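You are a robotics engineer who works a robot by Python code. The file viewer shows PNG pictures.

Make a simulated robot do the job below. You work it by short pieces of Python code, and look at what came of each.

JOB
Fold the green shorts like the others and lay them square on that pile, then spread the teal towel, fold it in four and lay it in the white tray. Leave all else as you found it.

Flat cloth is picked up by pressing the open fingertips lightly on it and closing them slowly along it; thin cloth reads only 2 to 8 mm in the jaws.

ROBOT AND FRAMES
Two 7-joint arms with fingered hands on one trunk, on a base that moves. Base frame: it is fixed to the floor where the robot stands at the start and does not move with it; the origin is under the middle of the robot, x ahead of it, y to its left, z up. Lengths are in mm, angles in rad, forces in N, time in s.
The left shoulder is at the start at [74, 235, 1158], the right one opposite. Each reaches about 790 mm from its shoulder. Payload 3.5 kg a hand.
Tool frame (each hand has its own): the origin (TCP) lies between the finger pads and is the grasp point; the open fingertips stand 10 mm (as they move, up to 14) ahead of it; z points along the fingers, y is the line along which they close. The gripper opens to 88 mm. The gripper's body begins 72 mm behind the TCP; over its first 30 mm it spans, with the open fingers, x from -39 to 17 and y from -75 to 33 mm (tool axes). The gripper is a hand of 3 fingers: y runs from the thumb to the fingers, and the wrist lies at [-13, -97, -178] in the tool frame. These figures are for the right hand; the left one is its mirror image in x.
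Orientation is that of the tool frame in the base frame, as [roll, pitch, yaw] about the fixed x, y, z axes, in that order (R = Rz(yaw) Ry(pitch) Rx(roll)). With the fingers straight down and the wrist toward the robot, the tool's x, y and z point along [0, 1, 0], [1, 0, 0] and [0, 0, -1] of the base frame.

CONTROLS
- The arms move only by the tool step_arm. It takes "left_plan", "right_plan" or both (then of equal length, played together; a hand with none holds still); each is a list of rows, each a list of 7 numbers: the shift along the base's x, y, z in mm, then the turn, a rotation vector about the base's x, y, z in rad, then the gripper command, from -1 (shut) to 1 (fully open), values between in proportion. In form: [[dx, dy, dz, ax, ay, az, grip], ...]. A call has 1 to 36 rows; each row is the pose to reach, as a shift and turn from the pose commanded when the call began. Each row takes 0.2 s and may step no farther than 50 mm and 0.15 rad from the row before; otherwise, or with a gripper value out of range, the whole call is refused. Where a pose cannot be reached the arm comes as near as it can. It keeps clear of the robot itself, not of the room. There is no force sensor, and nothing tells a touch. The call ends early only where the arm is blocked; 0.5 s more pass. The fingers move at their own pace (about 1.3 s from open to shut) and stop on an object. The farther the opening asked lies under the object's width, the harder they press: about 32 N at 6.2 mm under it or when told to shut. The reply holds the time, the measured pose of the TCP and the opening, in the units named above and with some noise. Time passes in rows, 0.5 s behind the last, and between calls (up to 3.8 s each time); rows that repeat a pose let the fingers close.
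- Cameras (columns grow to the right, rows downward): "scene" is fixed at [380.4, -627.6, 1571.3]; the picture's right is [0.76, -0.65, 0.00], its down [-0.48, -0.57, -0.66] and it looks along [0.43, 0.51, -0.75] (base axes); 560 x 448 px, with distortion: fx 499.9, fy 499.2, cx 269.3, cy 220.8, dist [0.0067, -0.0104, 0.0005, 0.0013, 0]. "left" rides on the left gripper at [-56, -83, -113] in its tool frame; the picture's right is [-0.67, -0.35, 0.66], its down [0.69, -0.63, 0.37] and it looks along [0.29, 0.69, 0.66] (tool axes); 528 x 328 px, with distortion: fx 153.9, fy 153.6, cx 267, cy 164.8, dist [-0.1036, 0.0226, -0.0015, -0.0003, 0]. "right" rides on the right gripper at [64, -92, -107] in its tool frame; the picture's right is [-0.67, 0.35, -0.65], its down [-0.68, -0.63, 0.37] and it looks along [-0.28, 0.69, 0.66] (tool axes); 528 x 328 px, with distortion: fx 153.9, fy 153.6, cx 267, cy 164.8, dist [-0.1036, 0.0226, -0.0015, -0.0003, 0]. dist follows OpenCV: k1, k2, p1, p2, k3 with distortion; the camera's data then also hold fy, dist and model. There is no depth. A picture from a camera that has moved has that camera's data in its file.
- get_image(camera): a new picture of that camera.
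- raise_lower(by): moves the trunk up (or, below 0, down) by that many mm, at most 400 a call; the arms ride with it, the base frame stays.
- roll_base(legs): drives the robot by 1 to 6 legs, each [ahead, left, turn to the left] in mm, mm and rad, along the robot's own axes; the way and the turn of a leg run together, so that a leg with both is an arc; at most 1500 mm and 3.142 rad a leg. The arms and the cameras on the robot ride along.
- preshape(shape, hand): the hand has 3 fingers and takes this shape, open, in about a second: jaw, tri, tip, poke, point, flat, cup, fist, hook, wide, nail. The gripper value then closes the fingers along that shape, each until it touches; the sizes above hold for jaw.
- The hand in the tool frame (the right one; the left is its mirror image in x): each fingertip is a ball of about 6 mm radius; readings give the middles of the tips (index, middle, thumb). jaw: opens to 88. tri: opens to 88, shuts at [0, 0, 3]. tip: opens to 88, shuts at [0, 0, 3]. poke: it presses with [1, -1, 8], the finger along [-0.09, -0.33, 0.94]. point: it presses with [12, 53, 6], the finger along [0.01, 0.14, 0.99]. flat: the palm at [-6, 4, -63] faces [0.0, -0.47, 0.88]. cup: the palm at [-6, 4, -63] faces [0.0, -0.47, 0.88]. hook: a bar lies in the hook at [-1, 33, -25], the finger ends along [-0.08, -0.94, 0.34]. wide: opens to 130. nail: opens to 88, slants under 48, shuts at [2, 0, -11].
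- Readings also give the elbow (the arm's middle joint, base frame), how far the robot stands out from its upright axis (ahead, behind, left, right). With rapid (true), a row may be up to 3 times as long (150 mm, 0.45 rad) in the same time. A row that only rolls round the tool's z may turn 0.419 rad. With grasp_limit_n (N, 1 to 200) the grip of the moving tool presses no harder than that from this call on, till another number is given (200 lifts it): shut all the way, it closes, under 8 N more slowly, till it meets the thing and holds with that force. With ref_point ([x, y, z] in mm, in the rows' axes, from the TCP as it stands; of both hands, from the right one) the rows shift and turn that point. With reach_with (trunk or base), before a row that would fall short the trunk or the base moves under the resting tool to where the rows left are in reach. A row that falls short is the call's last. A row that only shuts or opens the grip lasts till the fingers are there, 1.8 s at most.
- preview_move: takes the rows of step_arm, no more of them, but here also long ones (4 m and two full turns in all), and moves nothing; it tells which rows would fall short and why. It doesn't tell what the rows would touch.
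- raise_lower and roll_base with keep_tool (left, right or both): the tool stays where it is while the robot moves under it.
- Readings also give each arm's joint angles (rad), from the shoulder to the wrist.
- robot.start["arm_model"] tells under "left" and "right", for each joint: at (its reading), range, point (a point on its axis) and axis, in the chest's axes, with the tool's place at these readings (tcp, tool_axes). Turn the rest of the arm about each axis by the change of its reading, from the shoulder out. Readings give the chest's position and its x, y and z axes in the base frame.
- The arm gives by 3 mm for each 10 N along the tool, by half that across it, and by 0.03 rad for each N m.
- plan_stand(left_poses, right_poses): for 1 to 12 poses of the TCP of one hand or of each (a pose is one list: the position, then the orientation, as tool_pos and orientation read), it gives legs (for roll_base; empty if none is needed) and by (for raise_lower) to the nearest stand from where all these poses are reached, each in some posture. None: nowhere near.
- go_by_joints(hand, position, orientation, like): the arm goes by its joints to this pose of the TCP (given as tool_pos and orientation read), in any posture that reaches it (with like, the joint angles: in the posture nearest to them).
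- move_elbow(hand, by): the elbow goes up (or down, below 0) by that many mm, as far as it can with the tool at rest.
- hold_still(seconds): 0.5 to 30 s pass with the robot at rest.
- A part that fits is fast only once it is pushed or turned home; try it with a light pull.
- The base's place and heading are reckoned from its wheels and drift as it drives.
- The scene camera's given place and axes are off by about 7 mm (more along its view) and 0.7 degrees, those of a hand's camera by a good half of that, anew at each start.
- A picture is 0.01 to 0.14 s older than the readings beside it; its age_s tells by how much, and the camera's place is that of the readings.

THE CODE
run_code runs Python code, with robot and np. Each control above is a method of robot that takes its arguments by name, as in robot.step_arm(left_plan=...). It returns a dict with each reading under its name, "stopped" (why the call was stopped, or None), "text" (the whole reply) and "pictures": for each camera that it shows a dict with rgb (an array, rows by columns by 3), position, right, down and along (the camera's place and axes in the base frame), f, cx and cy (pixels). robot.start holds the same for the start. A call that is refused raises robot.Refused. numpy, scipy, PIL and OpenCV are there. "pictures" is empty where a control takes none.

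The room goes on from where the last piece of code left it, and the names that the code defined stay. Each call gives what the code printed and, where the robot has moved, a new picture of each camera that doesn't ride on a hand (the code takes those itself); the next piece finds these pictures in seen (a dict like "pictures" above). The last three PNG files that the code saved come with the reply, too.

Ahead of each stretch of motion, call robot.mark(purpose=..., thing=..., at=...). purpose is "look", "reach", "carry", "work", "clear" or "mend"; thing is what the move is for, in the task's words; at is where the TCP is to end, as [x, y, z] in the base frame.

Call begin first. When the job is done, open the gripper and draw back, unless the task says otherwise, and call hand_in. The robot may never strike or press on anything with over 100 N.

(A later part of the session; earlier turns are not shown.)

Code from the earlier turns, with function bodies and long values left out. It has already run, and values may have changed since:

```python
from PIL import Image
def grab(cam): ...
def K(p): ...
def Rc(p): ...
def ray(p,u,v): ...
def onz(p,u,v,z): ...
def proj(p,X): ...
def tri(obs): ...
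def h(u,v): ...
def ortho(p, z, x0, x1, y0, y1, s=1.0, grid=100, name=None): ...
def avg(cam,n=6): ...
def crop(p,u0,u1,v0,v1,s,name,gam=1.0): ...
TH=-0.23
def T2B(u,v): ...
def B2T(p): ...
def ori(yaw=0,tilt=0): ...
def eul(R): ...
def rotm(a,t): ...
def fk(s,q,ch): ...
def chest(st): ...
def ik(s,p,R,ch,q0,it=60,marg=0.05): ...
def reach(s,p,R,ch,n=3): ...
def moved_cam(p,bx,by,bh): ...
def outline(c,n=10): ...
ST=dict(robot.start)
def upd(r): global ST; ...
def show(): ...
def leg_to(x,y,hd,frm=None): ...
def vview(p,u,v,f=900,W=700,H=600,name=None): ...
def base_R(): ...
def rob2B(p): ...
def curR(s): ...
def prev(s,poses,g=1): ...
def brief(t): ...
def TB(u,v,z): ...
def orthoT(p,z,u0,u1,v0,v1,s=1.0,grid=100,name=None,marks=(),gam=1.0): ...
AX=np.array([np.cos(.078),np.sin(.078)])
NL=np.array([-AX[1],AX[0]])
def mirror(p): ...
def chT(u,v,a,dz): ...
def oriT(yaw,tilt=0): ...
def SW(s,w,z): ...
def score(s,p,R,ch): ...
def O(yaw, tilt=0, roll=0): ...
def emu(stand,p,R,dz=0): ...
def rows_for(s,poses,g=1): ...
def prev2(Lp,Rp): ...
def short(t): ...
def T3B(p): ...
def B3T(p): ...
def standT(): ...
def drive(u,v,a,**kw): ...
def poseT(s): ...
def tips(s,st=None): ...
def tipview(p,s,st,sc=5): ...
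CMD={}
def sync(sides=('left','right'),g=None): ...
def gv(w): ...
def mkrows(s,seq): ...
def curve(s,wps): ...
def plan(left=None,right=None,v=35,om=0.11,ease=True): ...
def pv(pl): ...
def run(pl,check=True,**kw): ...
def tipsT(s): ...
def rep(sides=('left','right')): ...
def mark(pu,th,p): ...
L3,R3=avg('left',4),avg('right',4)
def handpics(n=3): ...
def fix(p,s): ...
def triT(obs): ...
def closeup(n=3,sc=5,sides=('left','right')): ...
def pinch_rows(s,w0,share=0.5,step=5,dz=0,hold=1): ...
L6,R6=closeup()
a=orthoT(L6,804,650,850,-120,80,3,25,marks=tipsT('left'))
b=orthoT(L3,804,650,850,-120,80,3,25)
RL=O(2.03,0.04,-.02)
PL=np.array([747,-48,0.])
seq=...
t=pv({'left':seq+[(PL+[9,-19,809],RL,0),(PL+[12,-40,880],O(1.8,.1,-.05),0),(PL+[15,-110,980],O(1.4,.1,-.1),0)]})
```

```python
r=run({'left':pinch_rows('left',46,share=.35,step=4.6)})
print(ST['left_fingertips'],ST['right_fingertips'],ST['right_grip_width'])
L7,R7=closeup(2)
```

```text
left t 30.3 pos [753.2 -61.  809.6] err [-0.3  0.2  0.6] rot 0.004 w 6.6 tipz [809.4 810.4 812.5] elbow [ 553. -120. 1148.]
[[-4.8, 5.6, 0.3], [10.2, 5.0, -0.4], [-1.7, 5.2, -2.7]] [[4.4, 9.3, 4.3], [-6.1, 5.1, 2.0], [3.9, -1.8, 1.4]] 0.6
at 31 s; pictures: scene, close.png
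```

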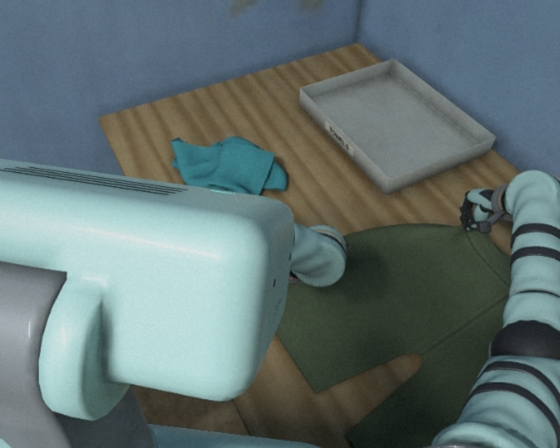

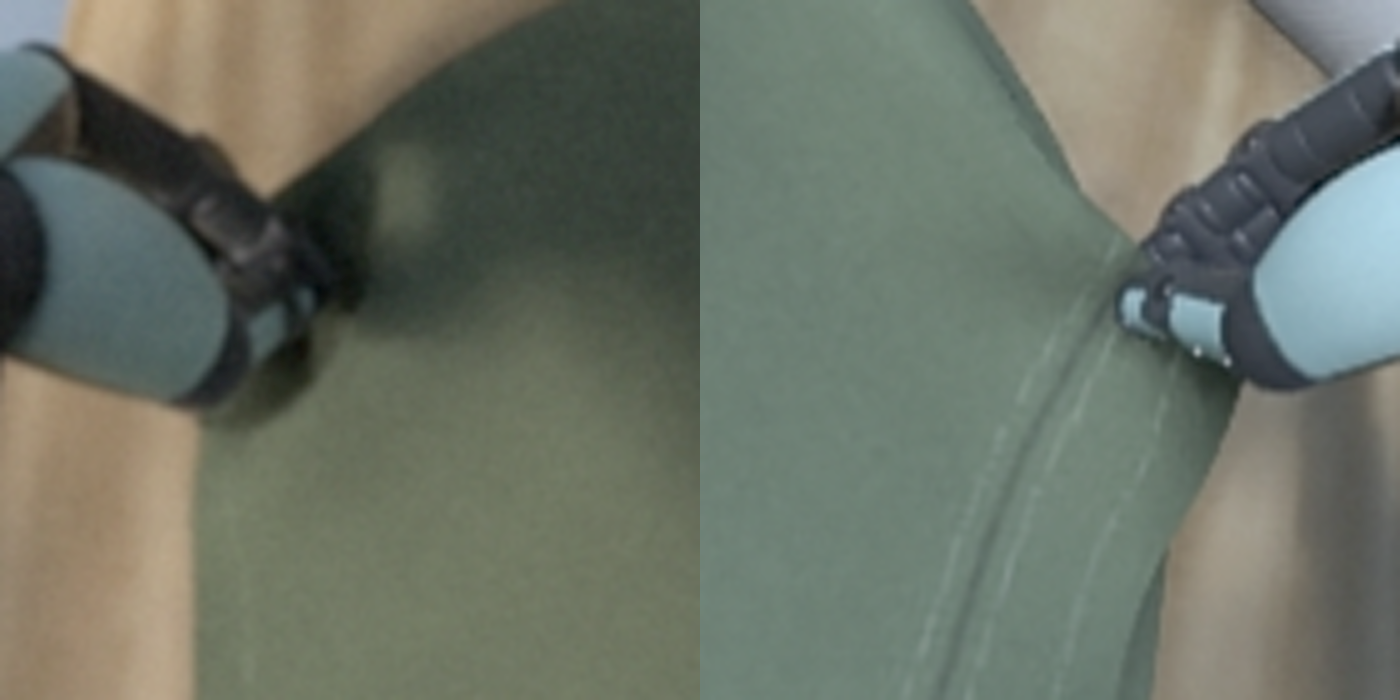

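```python
C0=np.array([918.,-304.])
def toSW(p): d=np.array(p[:2])-C0;return np.array([d@AX,d@NL,p[2]]).round(1)
print(toSW(CMD['left'][0]),toSW(CMD['right'][0]))
pl=plan(left=[(SW(-145,245,850),O(1.9,.05,-.03),0),(SW(-143,212,920),O(1.65,.08,-.07),0),(SW(-141,160,975),O(1.4,.1,-.1),0)],
        right=[(SW(250,134,845),O(1.3,.04,.05),0),(SW(249,124,862),O(1.32,.12,.08),0),(SW(248,110,877),O(1.35,.2,.1),0)],v=25,om=.09)
mark('work','green shorts',SW(248,110,877))
r=run(pl)
L8,R8=handpics(2)
```

```text
[-145.1  254.9  809. ] [250.7 138.3 837. ]
left t 33.7 pos [ 764.1 -155.8  975.1] err [-0.8 -0.3  0.1] rot 0.003 w 0.0 tipz [975.6 976.7 983.7] elbow [ 535. -123. 1273.]
right t 33.7 pos [1156.1 -175.3  877.1] err [-0.6 -0.2  0.1] rot 0.005 w 0.3 tipz [874.3 876.7 875. ] elbow [ 915. -498.  982.]
at 36 s; pictures: scene, hands.png
```

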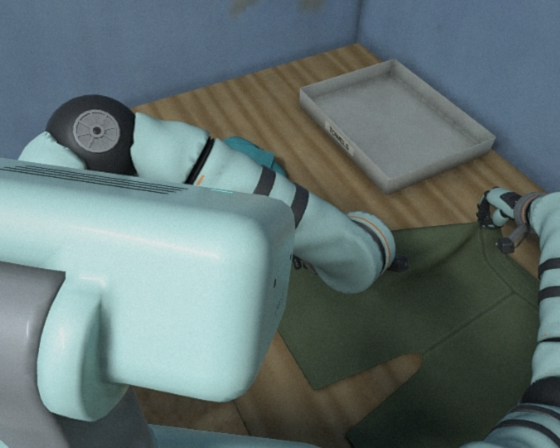

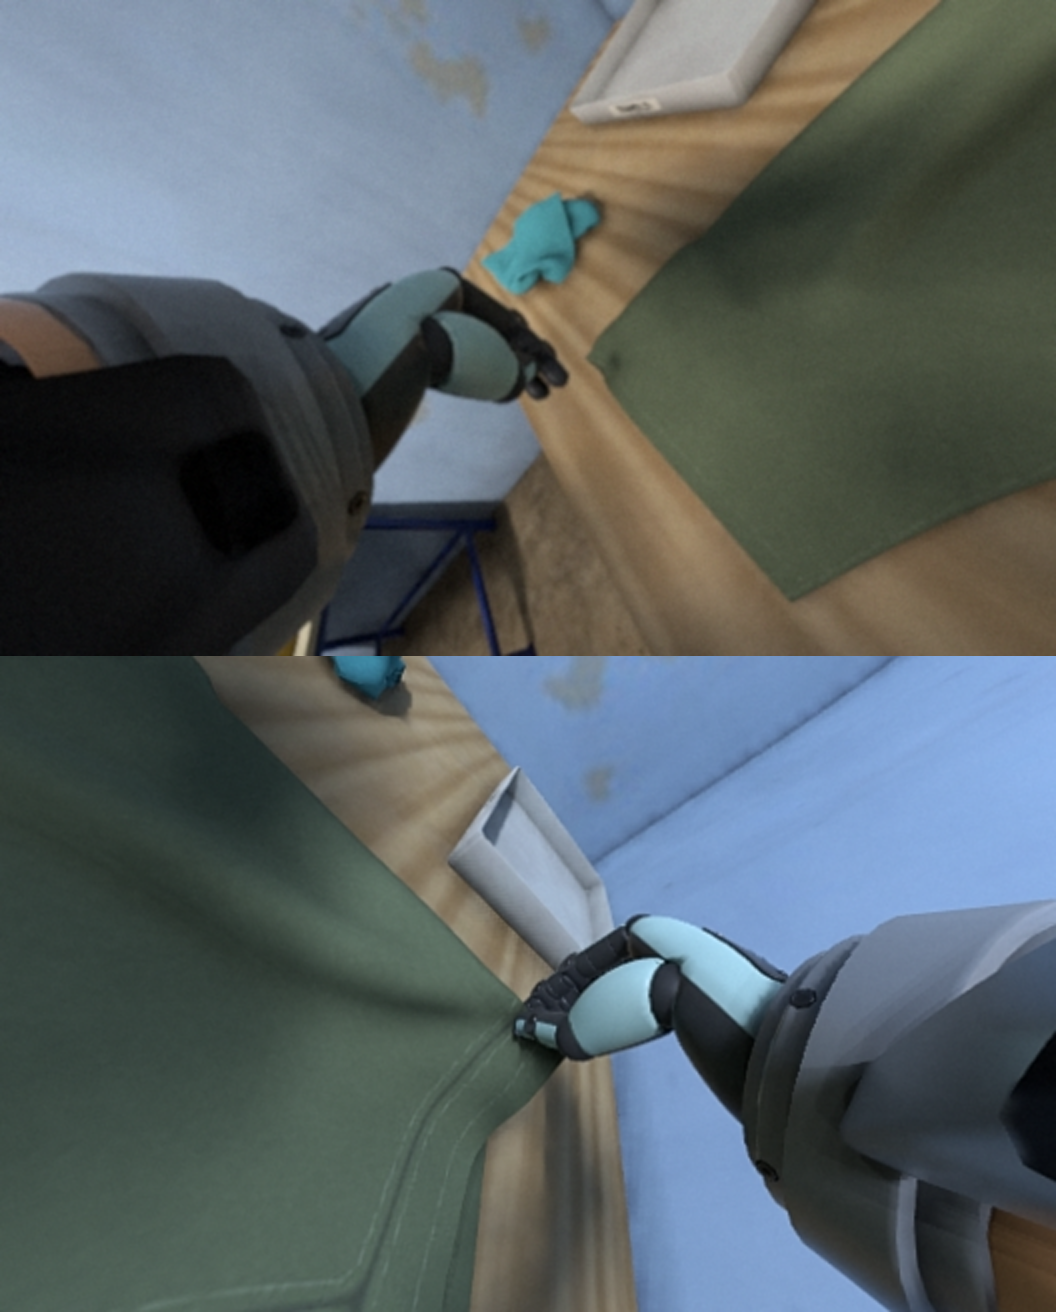

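```python
print(ST['left_fingertips'],ST['right_fingertips'])
orthoT(L8,804,620,1000,-350,80,2.2,25,'c.png')
```

```text
[[-3.1, -2.7, -1.1], [9.0, -1.0, -0.8], [1.0, 15.7, -7.0]] [[4.4, 9.3, 4.3], [-5.9, 4.0, 1.8], [3.9, -1.8, 1.4]]
at 36 s; pictures: c.png
```

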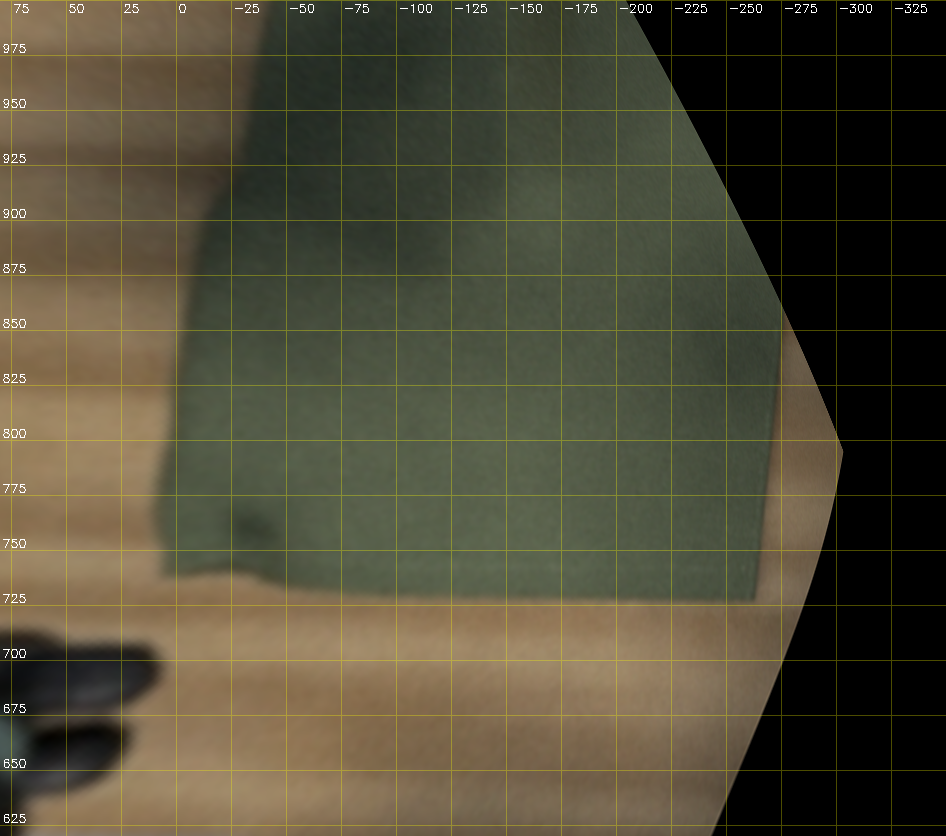

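```python
RL=O(1.8,0.03,-.02);PL=np.array([768,-44,0.])
mark('mend','green shorts',PL+[0,0,809])
pl=plan(left=[(PL+[0,-35,890],O(1.65,.05,-.05),56),(PL+[0,0,826],RL,56)],v=40)
pl['left']+=[(PL+[0,0,z],RL,56) for z in(817,812,809.5)]
r=run(pl)
print(ST['left_fingertips'],ST['right_fingertips'],ST['right_grip_width'])
L7,R7=closeup(2)
```

```text
left t 39.0 pos [767.9 -44.1 811.7] err [-0.1 -0.1  2.2] rot 0.004 w 54.2 tipz [809.7 809.8 808. ] elbow [ 538.  -96. 1138.]
[[-5.1, 34.2, 2.8], [10.1, 34.0, 3.0], [0.7, -35.4, 2.7]] [[4.4, 9.8, 4.1], [-7.7, -1.2, -0.1], [5.9, 0.7, 0.5]] 0.0
at 39 s; pictures: scene, close.png
```

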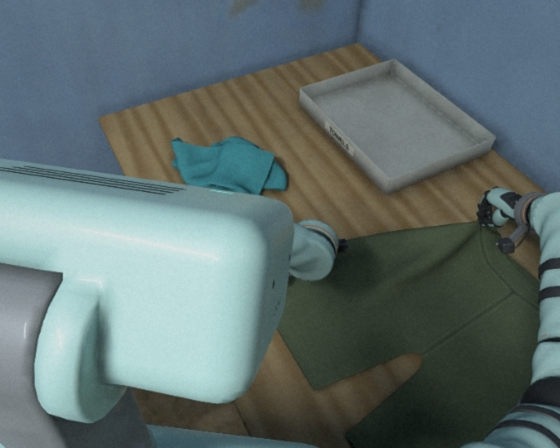

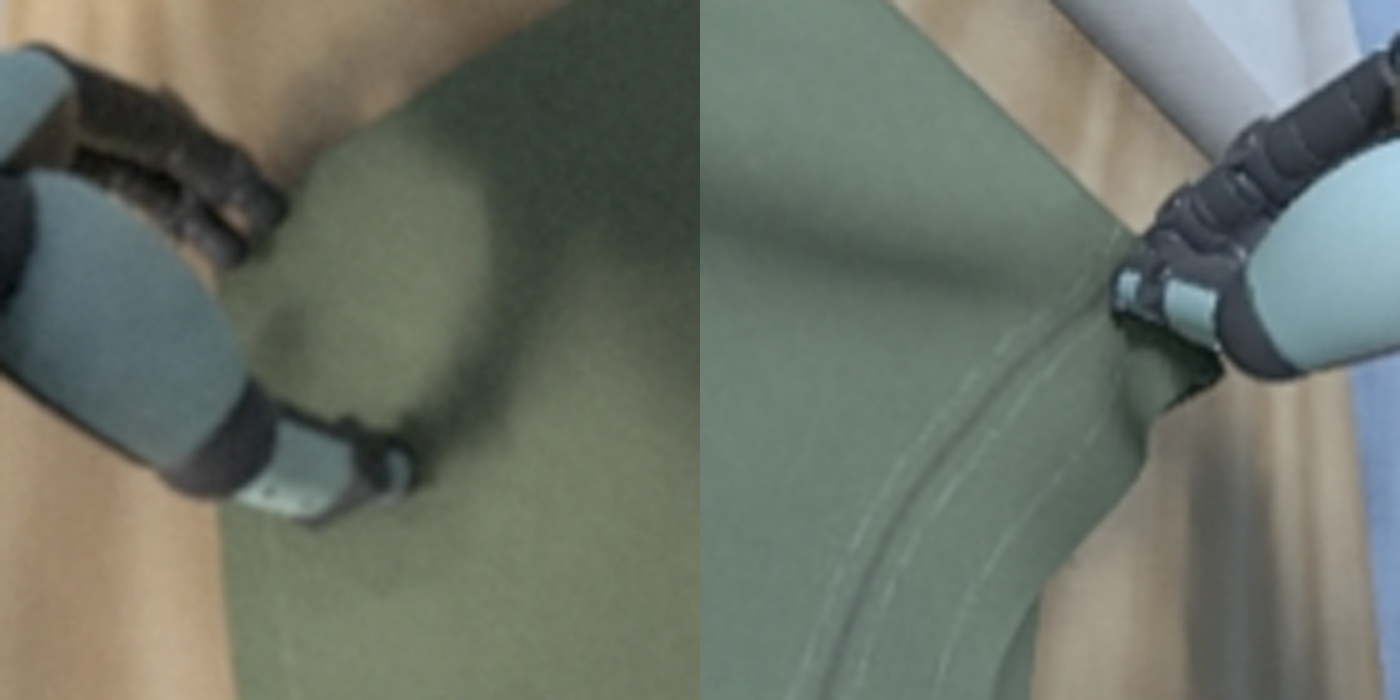

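```python
def pinch_rows(s,w0,w1=2,share=0.4,step=5,dz=0,hold=1):
    p,R,_=CMD[s];d=R.apply([0,1,0]);d[2]=0;d/=np.linalg.norm(d)
    n=int(np.ceil((w0-w1)/step));out=[]
    for i in range(1,n+1):
        w=w0+(w1-w0)*i/n;out.append((p-d*share*(w0-w)+[0,0,dz*i/n],R,w))
    return out+[out[-1]]*hold
seq=pinch_rows('left',56,2,share=.35,step=5.5,dz=.5)
r=run({'left':seq,'right':[tuple(CMD['right'])]*len(seq)},check=False,grasp_limit_n=12)
print(ST['left_fingertips'],ST['right_fingertips'],ST['right_grip_width'])
L7,R7=closeup(1)
```

```text
left t 42.4 pos [772.7 -61.9 811.4] err [0.4 0.5 1.4] rot 0.005 w 10.7 tipz [809.5 809.1 810.3] elbow [ 545. -107. 1137.]
right t 42.4 pos [1156.8 -174.8  877. ] err [0.1 0.2 0. ] rot 0.005 w 0.0 tipz [873.3 877.5 875.1] elbow [ 914. -497.  982.]
[[-4.8, 10.2, 2.2], [9.3, 10.2, 2.9], [-1.1, -5.9, 0.9]] [[3.9, 10.1, 5.4], [-9.0, -0.2, 0.4], [6.9, -1.5, 1.0]] 0.0
at 42 s; pictures: scene, close.png
```

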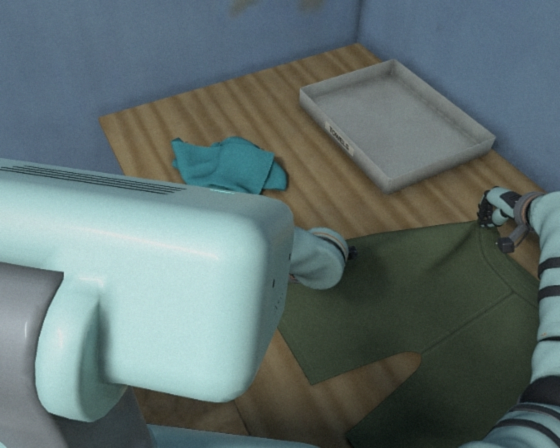

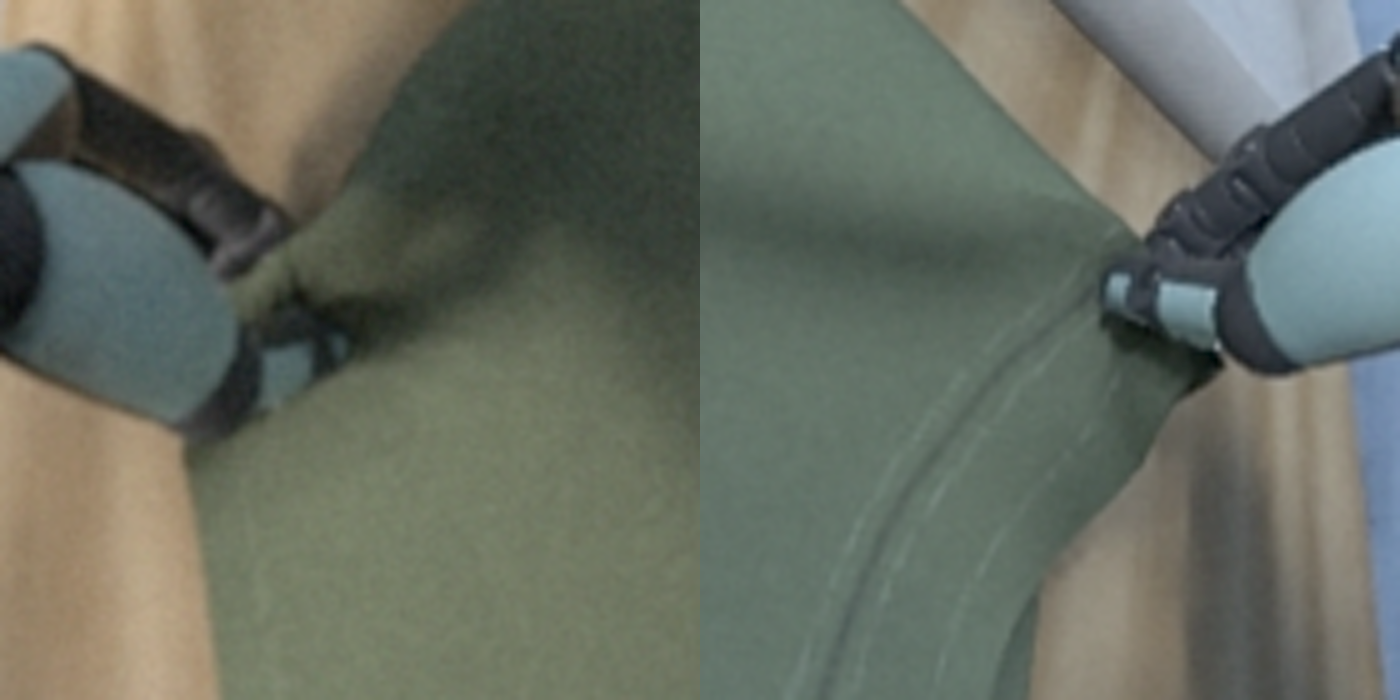

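```python
pl=plan(left=[(SW(-129,240,845),O(1.75,.05,-.03),2),(SW(-134,205,910),O(1.58,.08,-.07),2),(SW(-138,152,962),O(1.4,.1,-.1),2)],v=27,om=.09)
mark('work','green shorts',SW(-138,152,962))
r=run(pl,check=False)
print(ST['left_fingertips'],ST['right_fingertips'],ST['right_grip_width'])
L8,R8=handpics(1)
```

```text
left t 44.4 pos [ 768.5 -163.2  962. ] err [-0.  0.  0.] rot 0.006 w 7.8 tipz [959.7 961.4 960.4] elbow [ 542. -125. 1256.]
[[-3.9, 8.6, 2.9], [9.4, 8.5, 2.5], [-1.0, -5.1, 1.0]] [[3.9, 10.1, 5.4], [-9.0, -0.2, 0.4], [6.9, -1.5, 1.0]] 0.0
at 45 s; pictures: scene, hands.png
```

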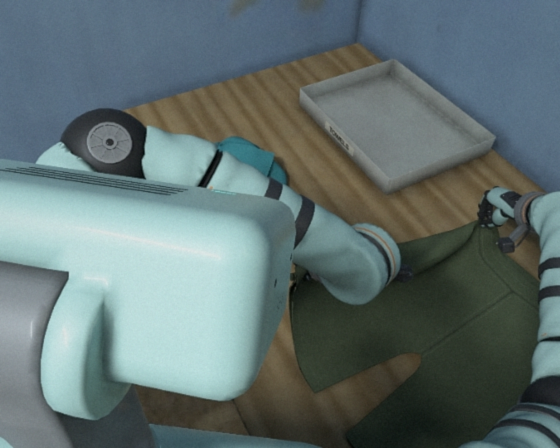

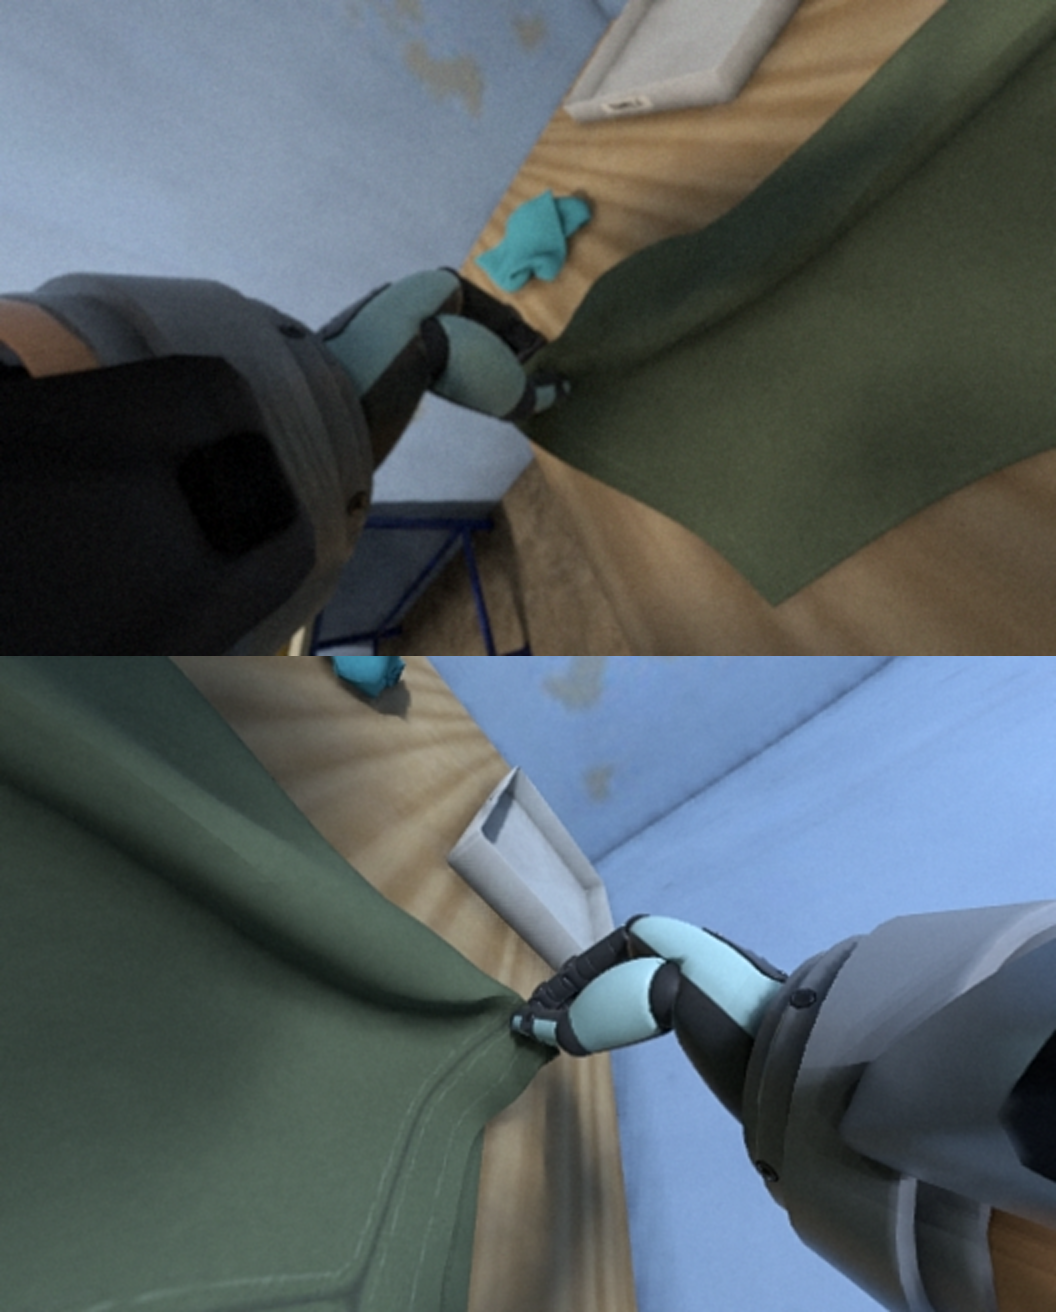

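```python
R8f=fix(R8,'right')
print('T junction',toSW(B3T(onz(R8f,*h(357,1283-656),804))),'inner hem',toSW(B3T(onz(L8,*h(776,605),804))))
st=standT()
for sh in[225,250,280,310]:
    B=(st[0]+.078*sh,st[1]-sh,st[2])
    for yl,tl in[(.9,.35),(.75,.35),(1.05,.35)]:
      print(sh,yl,tl,short(prev2([emu(B,SW(-141,-170,935),O(1.15,.2,-.1)),emu(B,SW(-143,-215,875),O(yl+.1,tl*.85,-.1)),emu(B,SW(-145,-236,828),O(yl,tl,-.1)),emu(B,SW(-155,-270,850),O(yl,tl,-.1))],None)))
    print(sh,short(prev2(None,[emu(B,SW(248,-110,877),O(1.35,.2,.1)),emu(B,SW(250,-140,828),O(1.5,.5,.1))])))
```

```text
T junction [230.3   7.8 804. ] inner hem [-186.    52.1  804. ]
225 0.9 0.35 row 1: body; 56.0 mm and 0.14 rad
225 0.75 0.35 row 1: body; 56.0 mm and 0.14 rad
225 1.05 0.35 row 1: body; 56.0 mm and 0.14 rad
225 ok
250 0.9 0.35 row 1: body; 8.0 mm and 0.035 rad
250 0.75 0.35 row 1: body; 8.0 mm and 0.035 rad
250 1.05 0.35 row 1: body; 8.0 mm and 0.035 rad
250 ok
280 0.9 0.35 row 2: body; 22.0 mm and 0.052 rad
280 0.75 0.35 ok
280 1.05 0.35 row 2: body; 63.0 mm and 0.087 rad
280 ok
310 0.9 0.35 ok
310 0.75 0.35 ok
310 1.05 0.35 row 2: body; 28.0 mm and 0.035 rad
310 ok
at 45 s; pictures: scene
```

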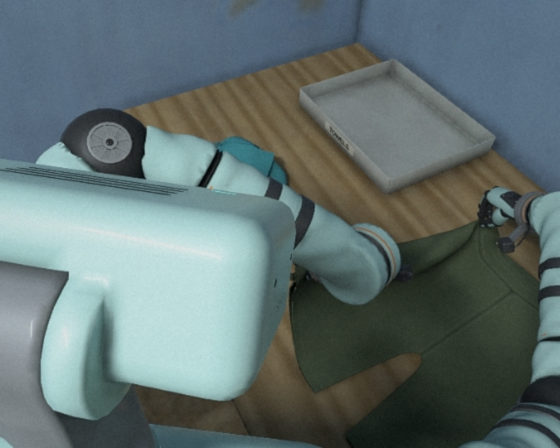

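```python
def drive(u,v,a,**kw):
    b0=standT();r=upd(robot.roll_base(legs=[leg_to(*T2B(u,v),a+TH)],**kw));print('stand',standT(),'t',ST['clock'])
    extra=[l for l in r['text'].split('\n') if ':' not in l or l.split(':')[0] not in r]
    if extra:print('NOTE',extra)
    sync();return r
st=standT()
mark('work','green shorts',SW(243,-100,877))
r=drive(st[0]+12,st[1]-208,st[2])
print(toSW(CMD['left'][0]),toSW(CMD['right'][0]),ST['left_grip_width'],ST['left_fingertips'],ST['right_fingertips'])
L9,R9=handpics(1)
```

```text
stand [ 446.232 -656.559    0.964] t 47.6
[-143.   -56.8  962.4] [244.3 -97.3 877.3] 7.7 [[-3.9, 8.6, 2.9], [9.4, 8.5, 2.5], [-1.0, -5.1, 1.0]] [[4.7, 9.9, 5.2], [-9.0, -0.2, 0.4], [6.9, -1.5, 1.0]]
at 48 s; pictures: scene, hands.png
```

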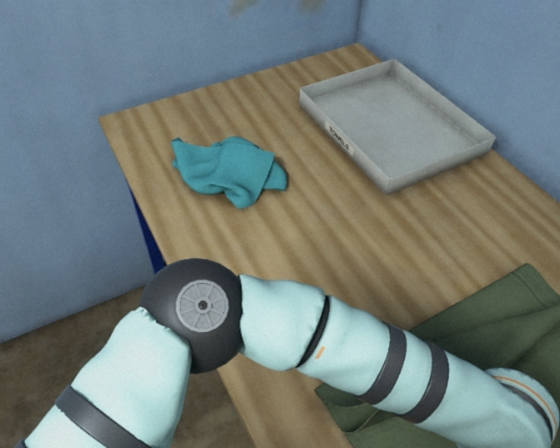

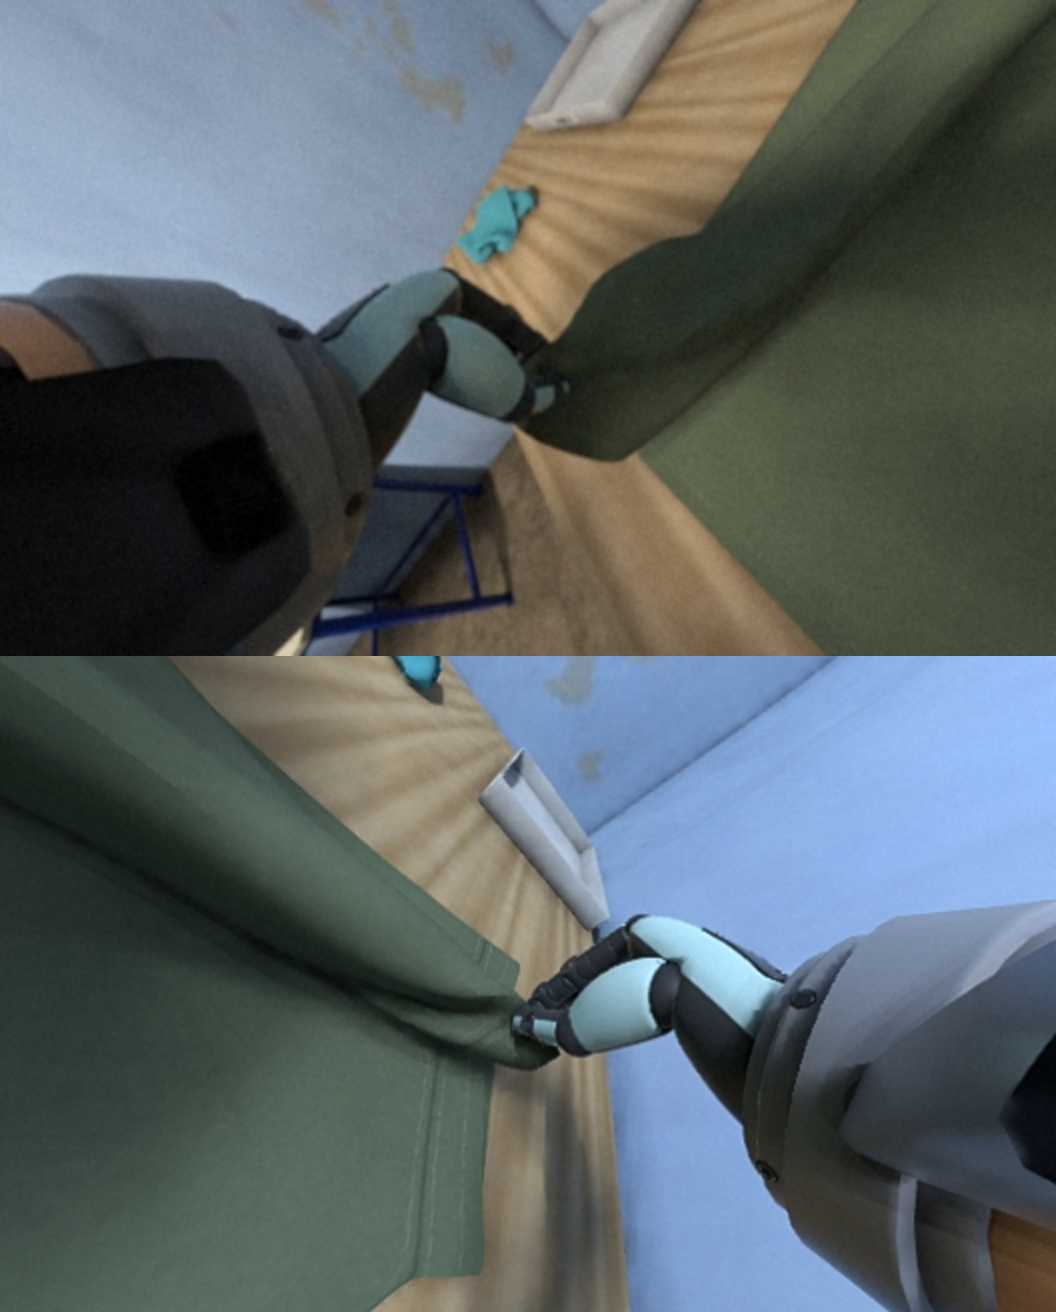

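```python
st=standT()
mark('work','green shorts',SW(-145,-165,962))
r=drive(st[0]+6,st[1]-108,st[2],keep_tool='right')
print(toSW(CMD['left'][0]),toSW(CMD['right'][0]),ST['left_grip_width'],ST['left_fingertips'],ST['right_fingertips'])
L9,R9=handpics(1);S9=grab('scene')
a=orthoT(S9,806,650,1300,-650,-150,1.2,50);b=orthoT(fix(R9,'right'),804,650,1300,-650,-150,1.2,50);c=orthoT(L9,804,650,1300,-650,-150,1.2,50)
Image.fromarray(np.hstack([a,b,c])).save('c.png')
```

```text
STOPPED stopped in leg 1: the robot was blocked; the commanded pose is now the measured one
stand [ 441.105 -668.44     0.961] t 51.0
[-144.   -65.6  961. ] [243.2 -95.8 875.9] 7.7 [[-3.9, 8.6, 2.9], [9.4, 8.5, 2.5], [-1.0, -5.1, 1.0]] [[4.7, 9.9, 5.2], [-9.0, -0.2, 0.4], [6.9, -1.5, 1.0]]
at 52 s; pictures: scene, hands.png, c.png
```

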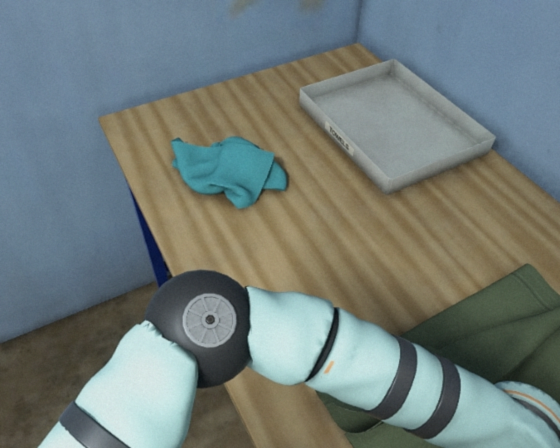

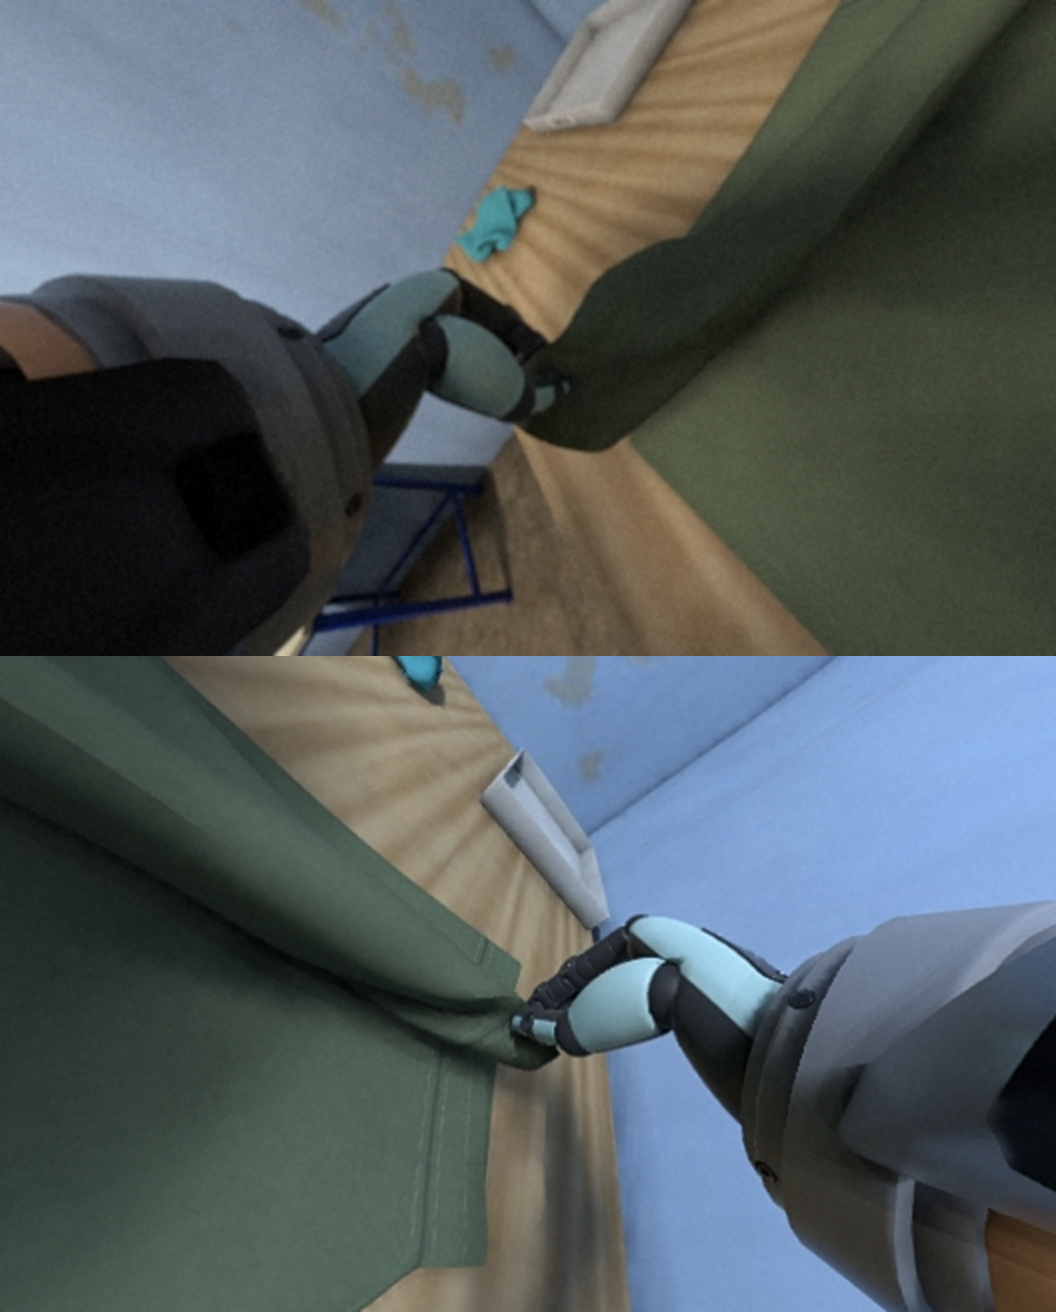

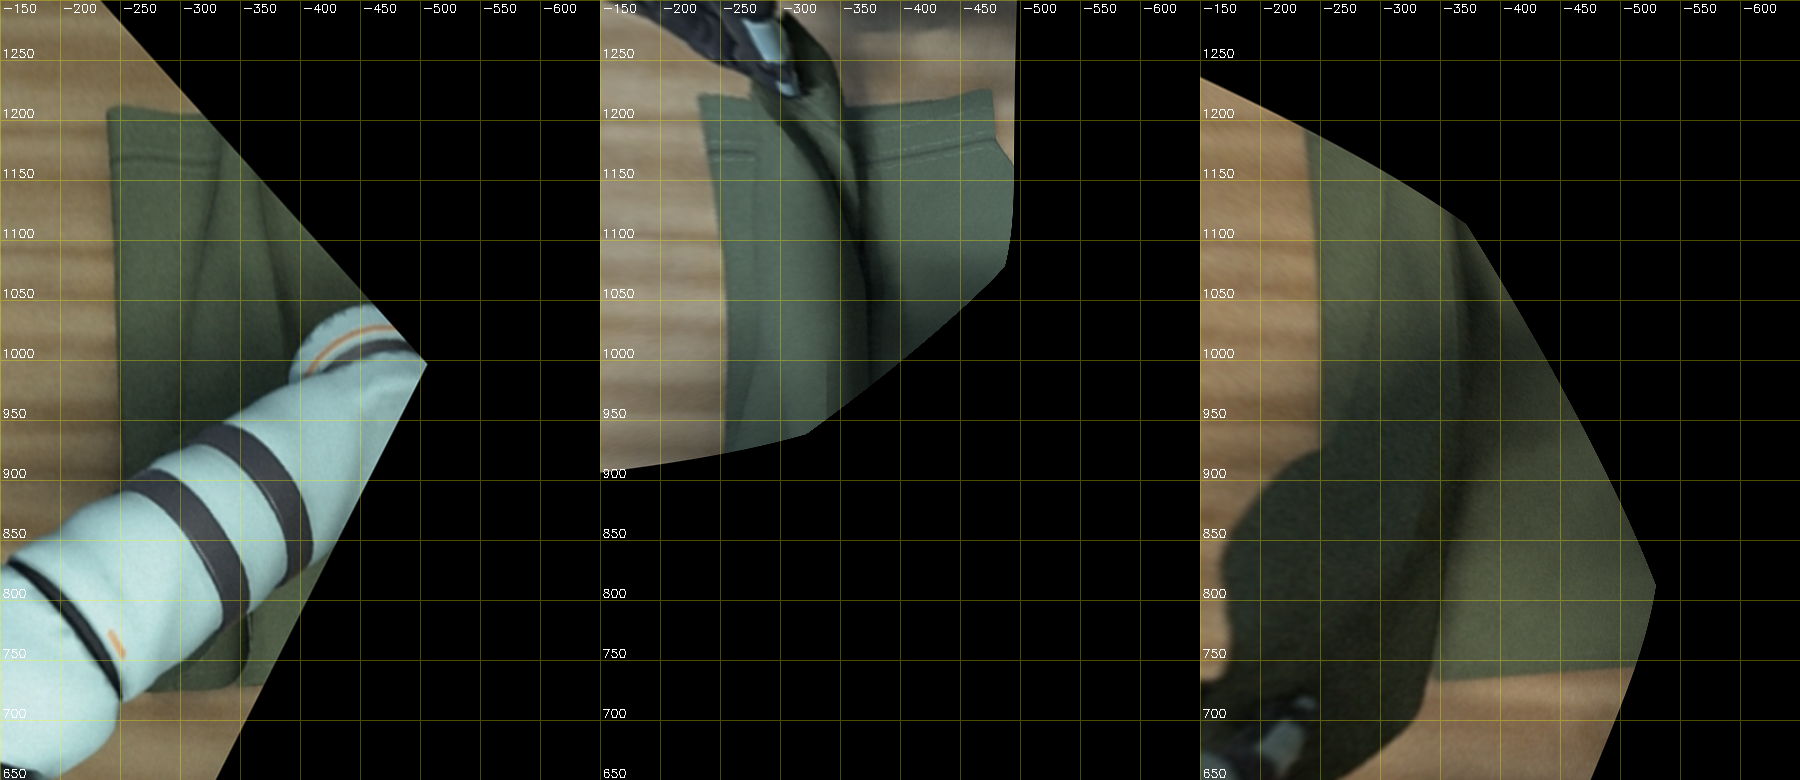

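```python
print(r['text'])
orthoT(L9,801,450,900,-650,50,1.6,50,'c.png',gam=.7)
crop(L9,150,400,180,328,4,'b.png',.6);
```

```text
clock: 51.0
left_tool_pos: [672.3, -548.3, 961.0]
left_orientation: [3.043, -0.101, 2.754]
left_grip_width: 7.7
left_shape: jaw
left_fingertips: [[-3.9, 8.6, 2.9], [9.4, 8.5, 2.5], [-1.0, -5.1, 1.0]]
left_joint angles: [2.033, 0.091, -1.602, 1.504, 2.056, -2.155, 2.971]
left_elbow: [463.0, -444.0, 1228.0]
right_tool_pos: [1050.4, -636.8, 875.9]
right_orientation: [2.945, 0.098, 2.67]
right_grip_width: 0.0
right_shape: jaw
right_fingertips: [[4.7, 9.9, 5.2], [-9.0, -0.2, 0.4], [6.9, -1.5, 1.0]]
right_joint angles: [0.728, 0.74, 0.072, 1.134, 1.323, -1.243, -0.251]
right_elbow: [742.0, -898.0, 984.0]
trunk travel left (down, up): [-226.0, 229.0]
robot x, y, heading: [277.1, -751.4, 0.731]
stands out: [680.0, 260.0, 310.0, 520.0]
chest position: [293.3, -741.4, 1148.8]
chest axes: [[0.7363, 0.6613, -0.1438], [-0.6681, 0.7441, 0.0008], [0.1075, 0.0955, 0.9896]]
stopped in leg 1: the robot was blocked; the commanded pose is now the measured one
at 52 s; pictures: c.png, b.png
```

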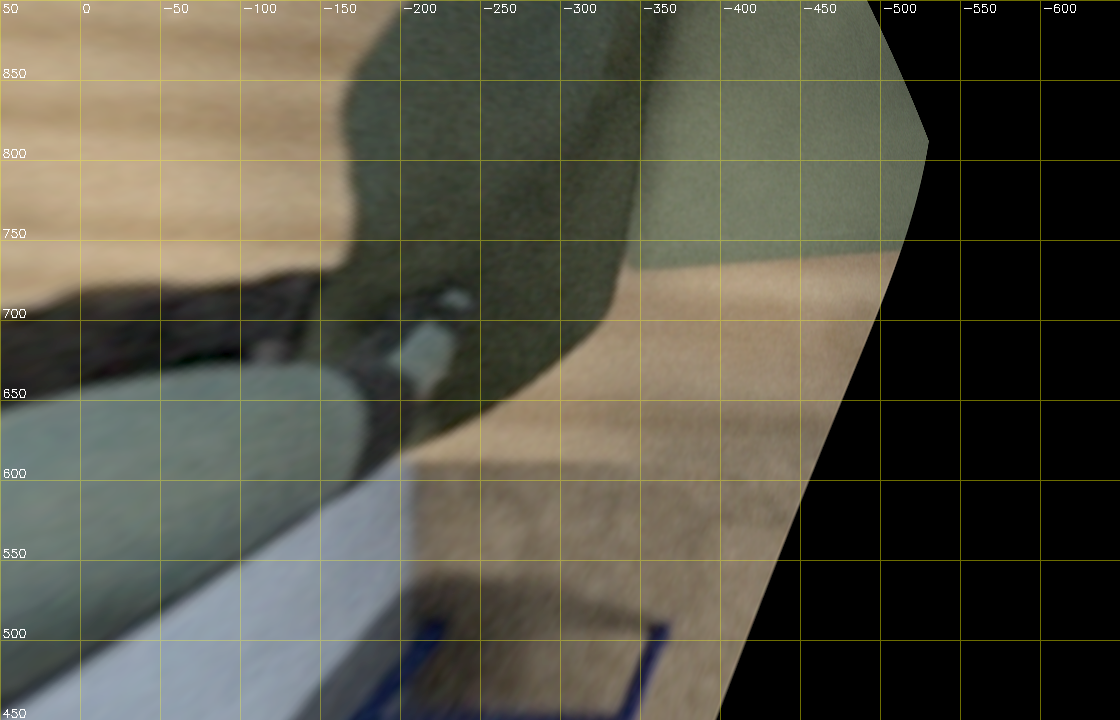

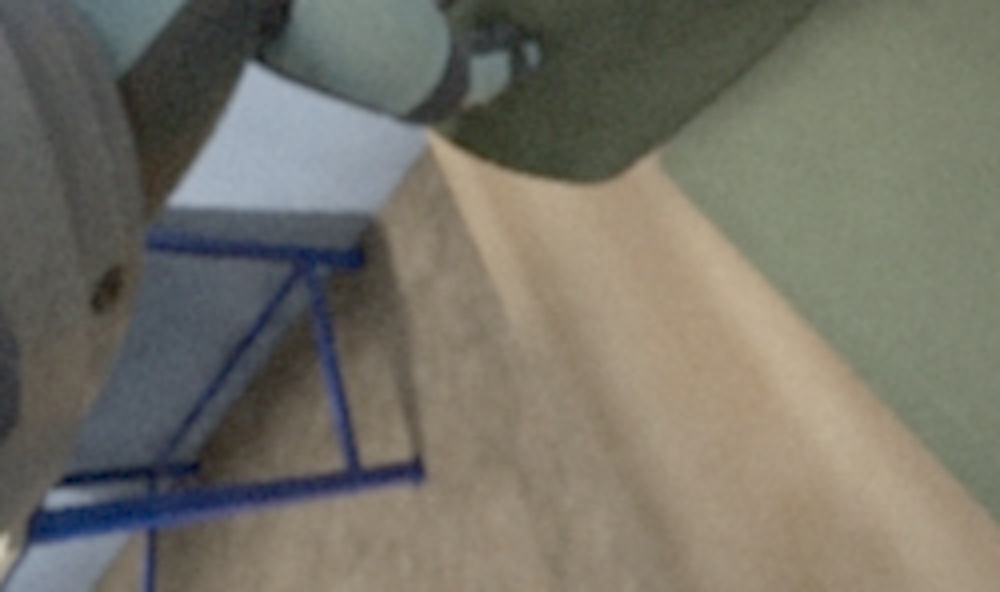

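```python
print('other table legs',B3T(onz(L9,*h(511,599),0)).round(),B3T(onz(L9,*h(481,489),0)).round())
st=standT()
for B in[(424,-745,.96),(424,-765,.96),(424,-780,1.0)]:
    for yl,tl in[(.9,.35),(.75,.35),(1.05,.35)]:
      print(B,yl,tl,short(prev2([emu(B,SW(-141,-170,935),O(1.15,.2,-.1)),emu(B,SW(-143,-215,875),O(yl+.1,tl*.85,-.1)),emu(B,SW(-145,-236,828),O(yl,tl,-.1)),emu(B,SW(-155,-270,850),O(yl,tl,-.1))],None)))
    print(B,short(prev2(None,[emu(B,SW(243,-96,877),O(1.35,.2,.1)),emu(B,SW(255,-150,828),O(1.5,.5,.1))])))
```

```text
other table legs [-488.    7.    0.] [-473.  587.    0.]
(424, -745, 0.96) 0.9 0.35 row 4: body; 5.0 mm and 0.0 rad
(424, -745, 0.96) 0.75 0.35 ok
(424, -745, 0.96) 1.05 0.35 row 2: body; 18.0 mm and 0.017 rad
(424, -745, 0.96) ok
(424, -765, 0.96) 0.9 0.35 ok
(424, -765, 0.96) 0.75 0.35 ok
(424, -765, 0.96) 1.05 0.35 row 4: body; 18.0 mm and 0.0 rad
(424, -765, 0.96) row 2: stretched; 13.0 mm and 0.052 rad
(424, -780, 1.0) 0.9 0.35 ok
(424, -780, 1.0) 0.75 0.35 ok
(424, -780, 1.0) 1.05 0.35 row 4: body; 14.0 mm and 0.0 rad
(424, -780, 1.0) row 2: stretched; 13.0 mm and 0.052 rad
at 52 s; pictures: scene
```

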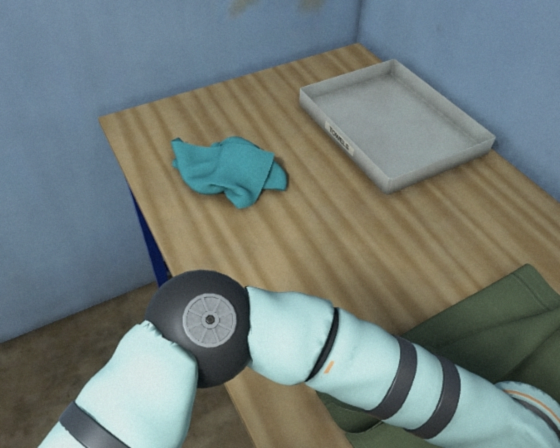

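```python
mark('work','green shorts',CMD['right'][0])
r=drive(427,-750,.961,keep_tool='both')
print(toSW(CMD['left'][0]),toSW(CMD['right'][0]),ST['left_grip_width'],ST['left_fingertips'],ST['right_fingertips'])
pl=plan(left=[(SW(-140,-150,940),O(1.15,.2,-.1),2),(SW(-142,-210,885),O(.95,.3,-.1),2),(SW(-144,-234,840),O(.85,.35,-.1),2)],
        right=[(SW(246,-116,868),O(1.38,.3,.1),0),(SW(248,-136,852),O(1.43,.42,.1),0),(SW(250,-146,836),O(1.45,.5,.1),0)],v=27,om=.09)
print(pv(pl))
```

```text
stand [ 433.597 -753.492    0.963] t 54.4
[-144.9  -68.6  962. ] [242.8 -98.  876.6] 7.7 [[-3.9, 8.6, 2.9], [9.4, 8.5, 2.5], [-1.0, -5.1, 1.0]] [[4.7, 9.9, 5.2], [-9.0, -0.2, 0.4], [6.9, -1.5, 1.0]]
every row is in reach
at 54 s; pictures: scene
```

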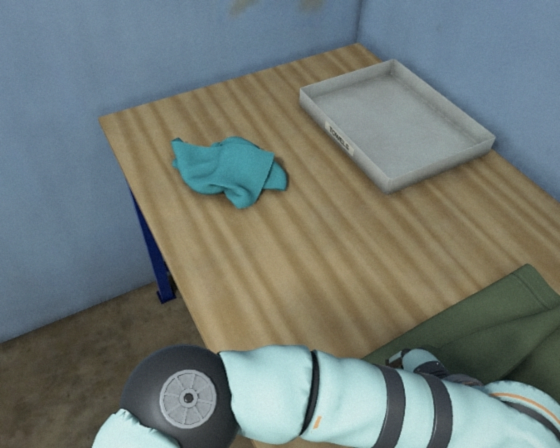

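```python
pl=plan(left=[(SW(-140,-150,945),O(1.15,.2,-.1),2),(SW(-142,-210,890),O(.95,.3,-.1),2),(SW(-144,-234,842),O(.85,.35,-.1),2)],
        right=[(SW(246,-122,872),O(1.38,.3,.1),0),(SW(249,-146,856),O(1.43,.42,.1),0),(SW(252,-160,838),O(1.45,.5,.1),0)],v=27,om=.09)
mark('work','green shorts',SW(252,-160,838))
r=run(pl)
print(ST['left_fingertips'],ST['right_fingertips'])
L10,R10=handpics(1);S10=grab('scene')
a=orthoT(S10,810,650,1300,-680,-200,1.2,50);b=orthoT(fix(R10,'right'),806,650,1300,-680,-200,1.2,50);c=orthoT(L10,806,650,1300,-680,-200,1.2,50)
Image.fromarray(np.hstack([a,b,c])).save('c.png')
```

```text
left t 56.9 pos [ 792.3 -548.6  841.9] err [-0.3 -0.1 -0.1] rot 0.004 w 7.4 tipz [841.7 843.6 839. ] elbow [ 545. -440. 1072.]
right t 56.9 pos [1180.9 -443.6  837.6] err [-0.8  0.3 -0.4] rot 0.004 w 0.0 tipz [837.4 837.9 835.4] elbow [ 903. -755.  979.]
[[-3.9, 8.6, 2.9], [9.8, 7.6, 1.9], [-2.4, -4.8, 1.1]] [[4.7, 9.9, 5.2], [-9.3, 0.3, 0.8], [6.9, -1.5, 1.0]]
at 57 s; pictures: scene, hands.png, c.png
```

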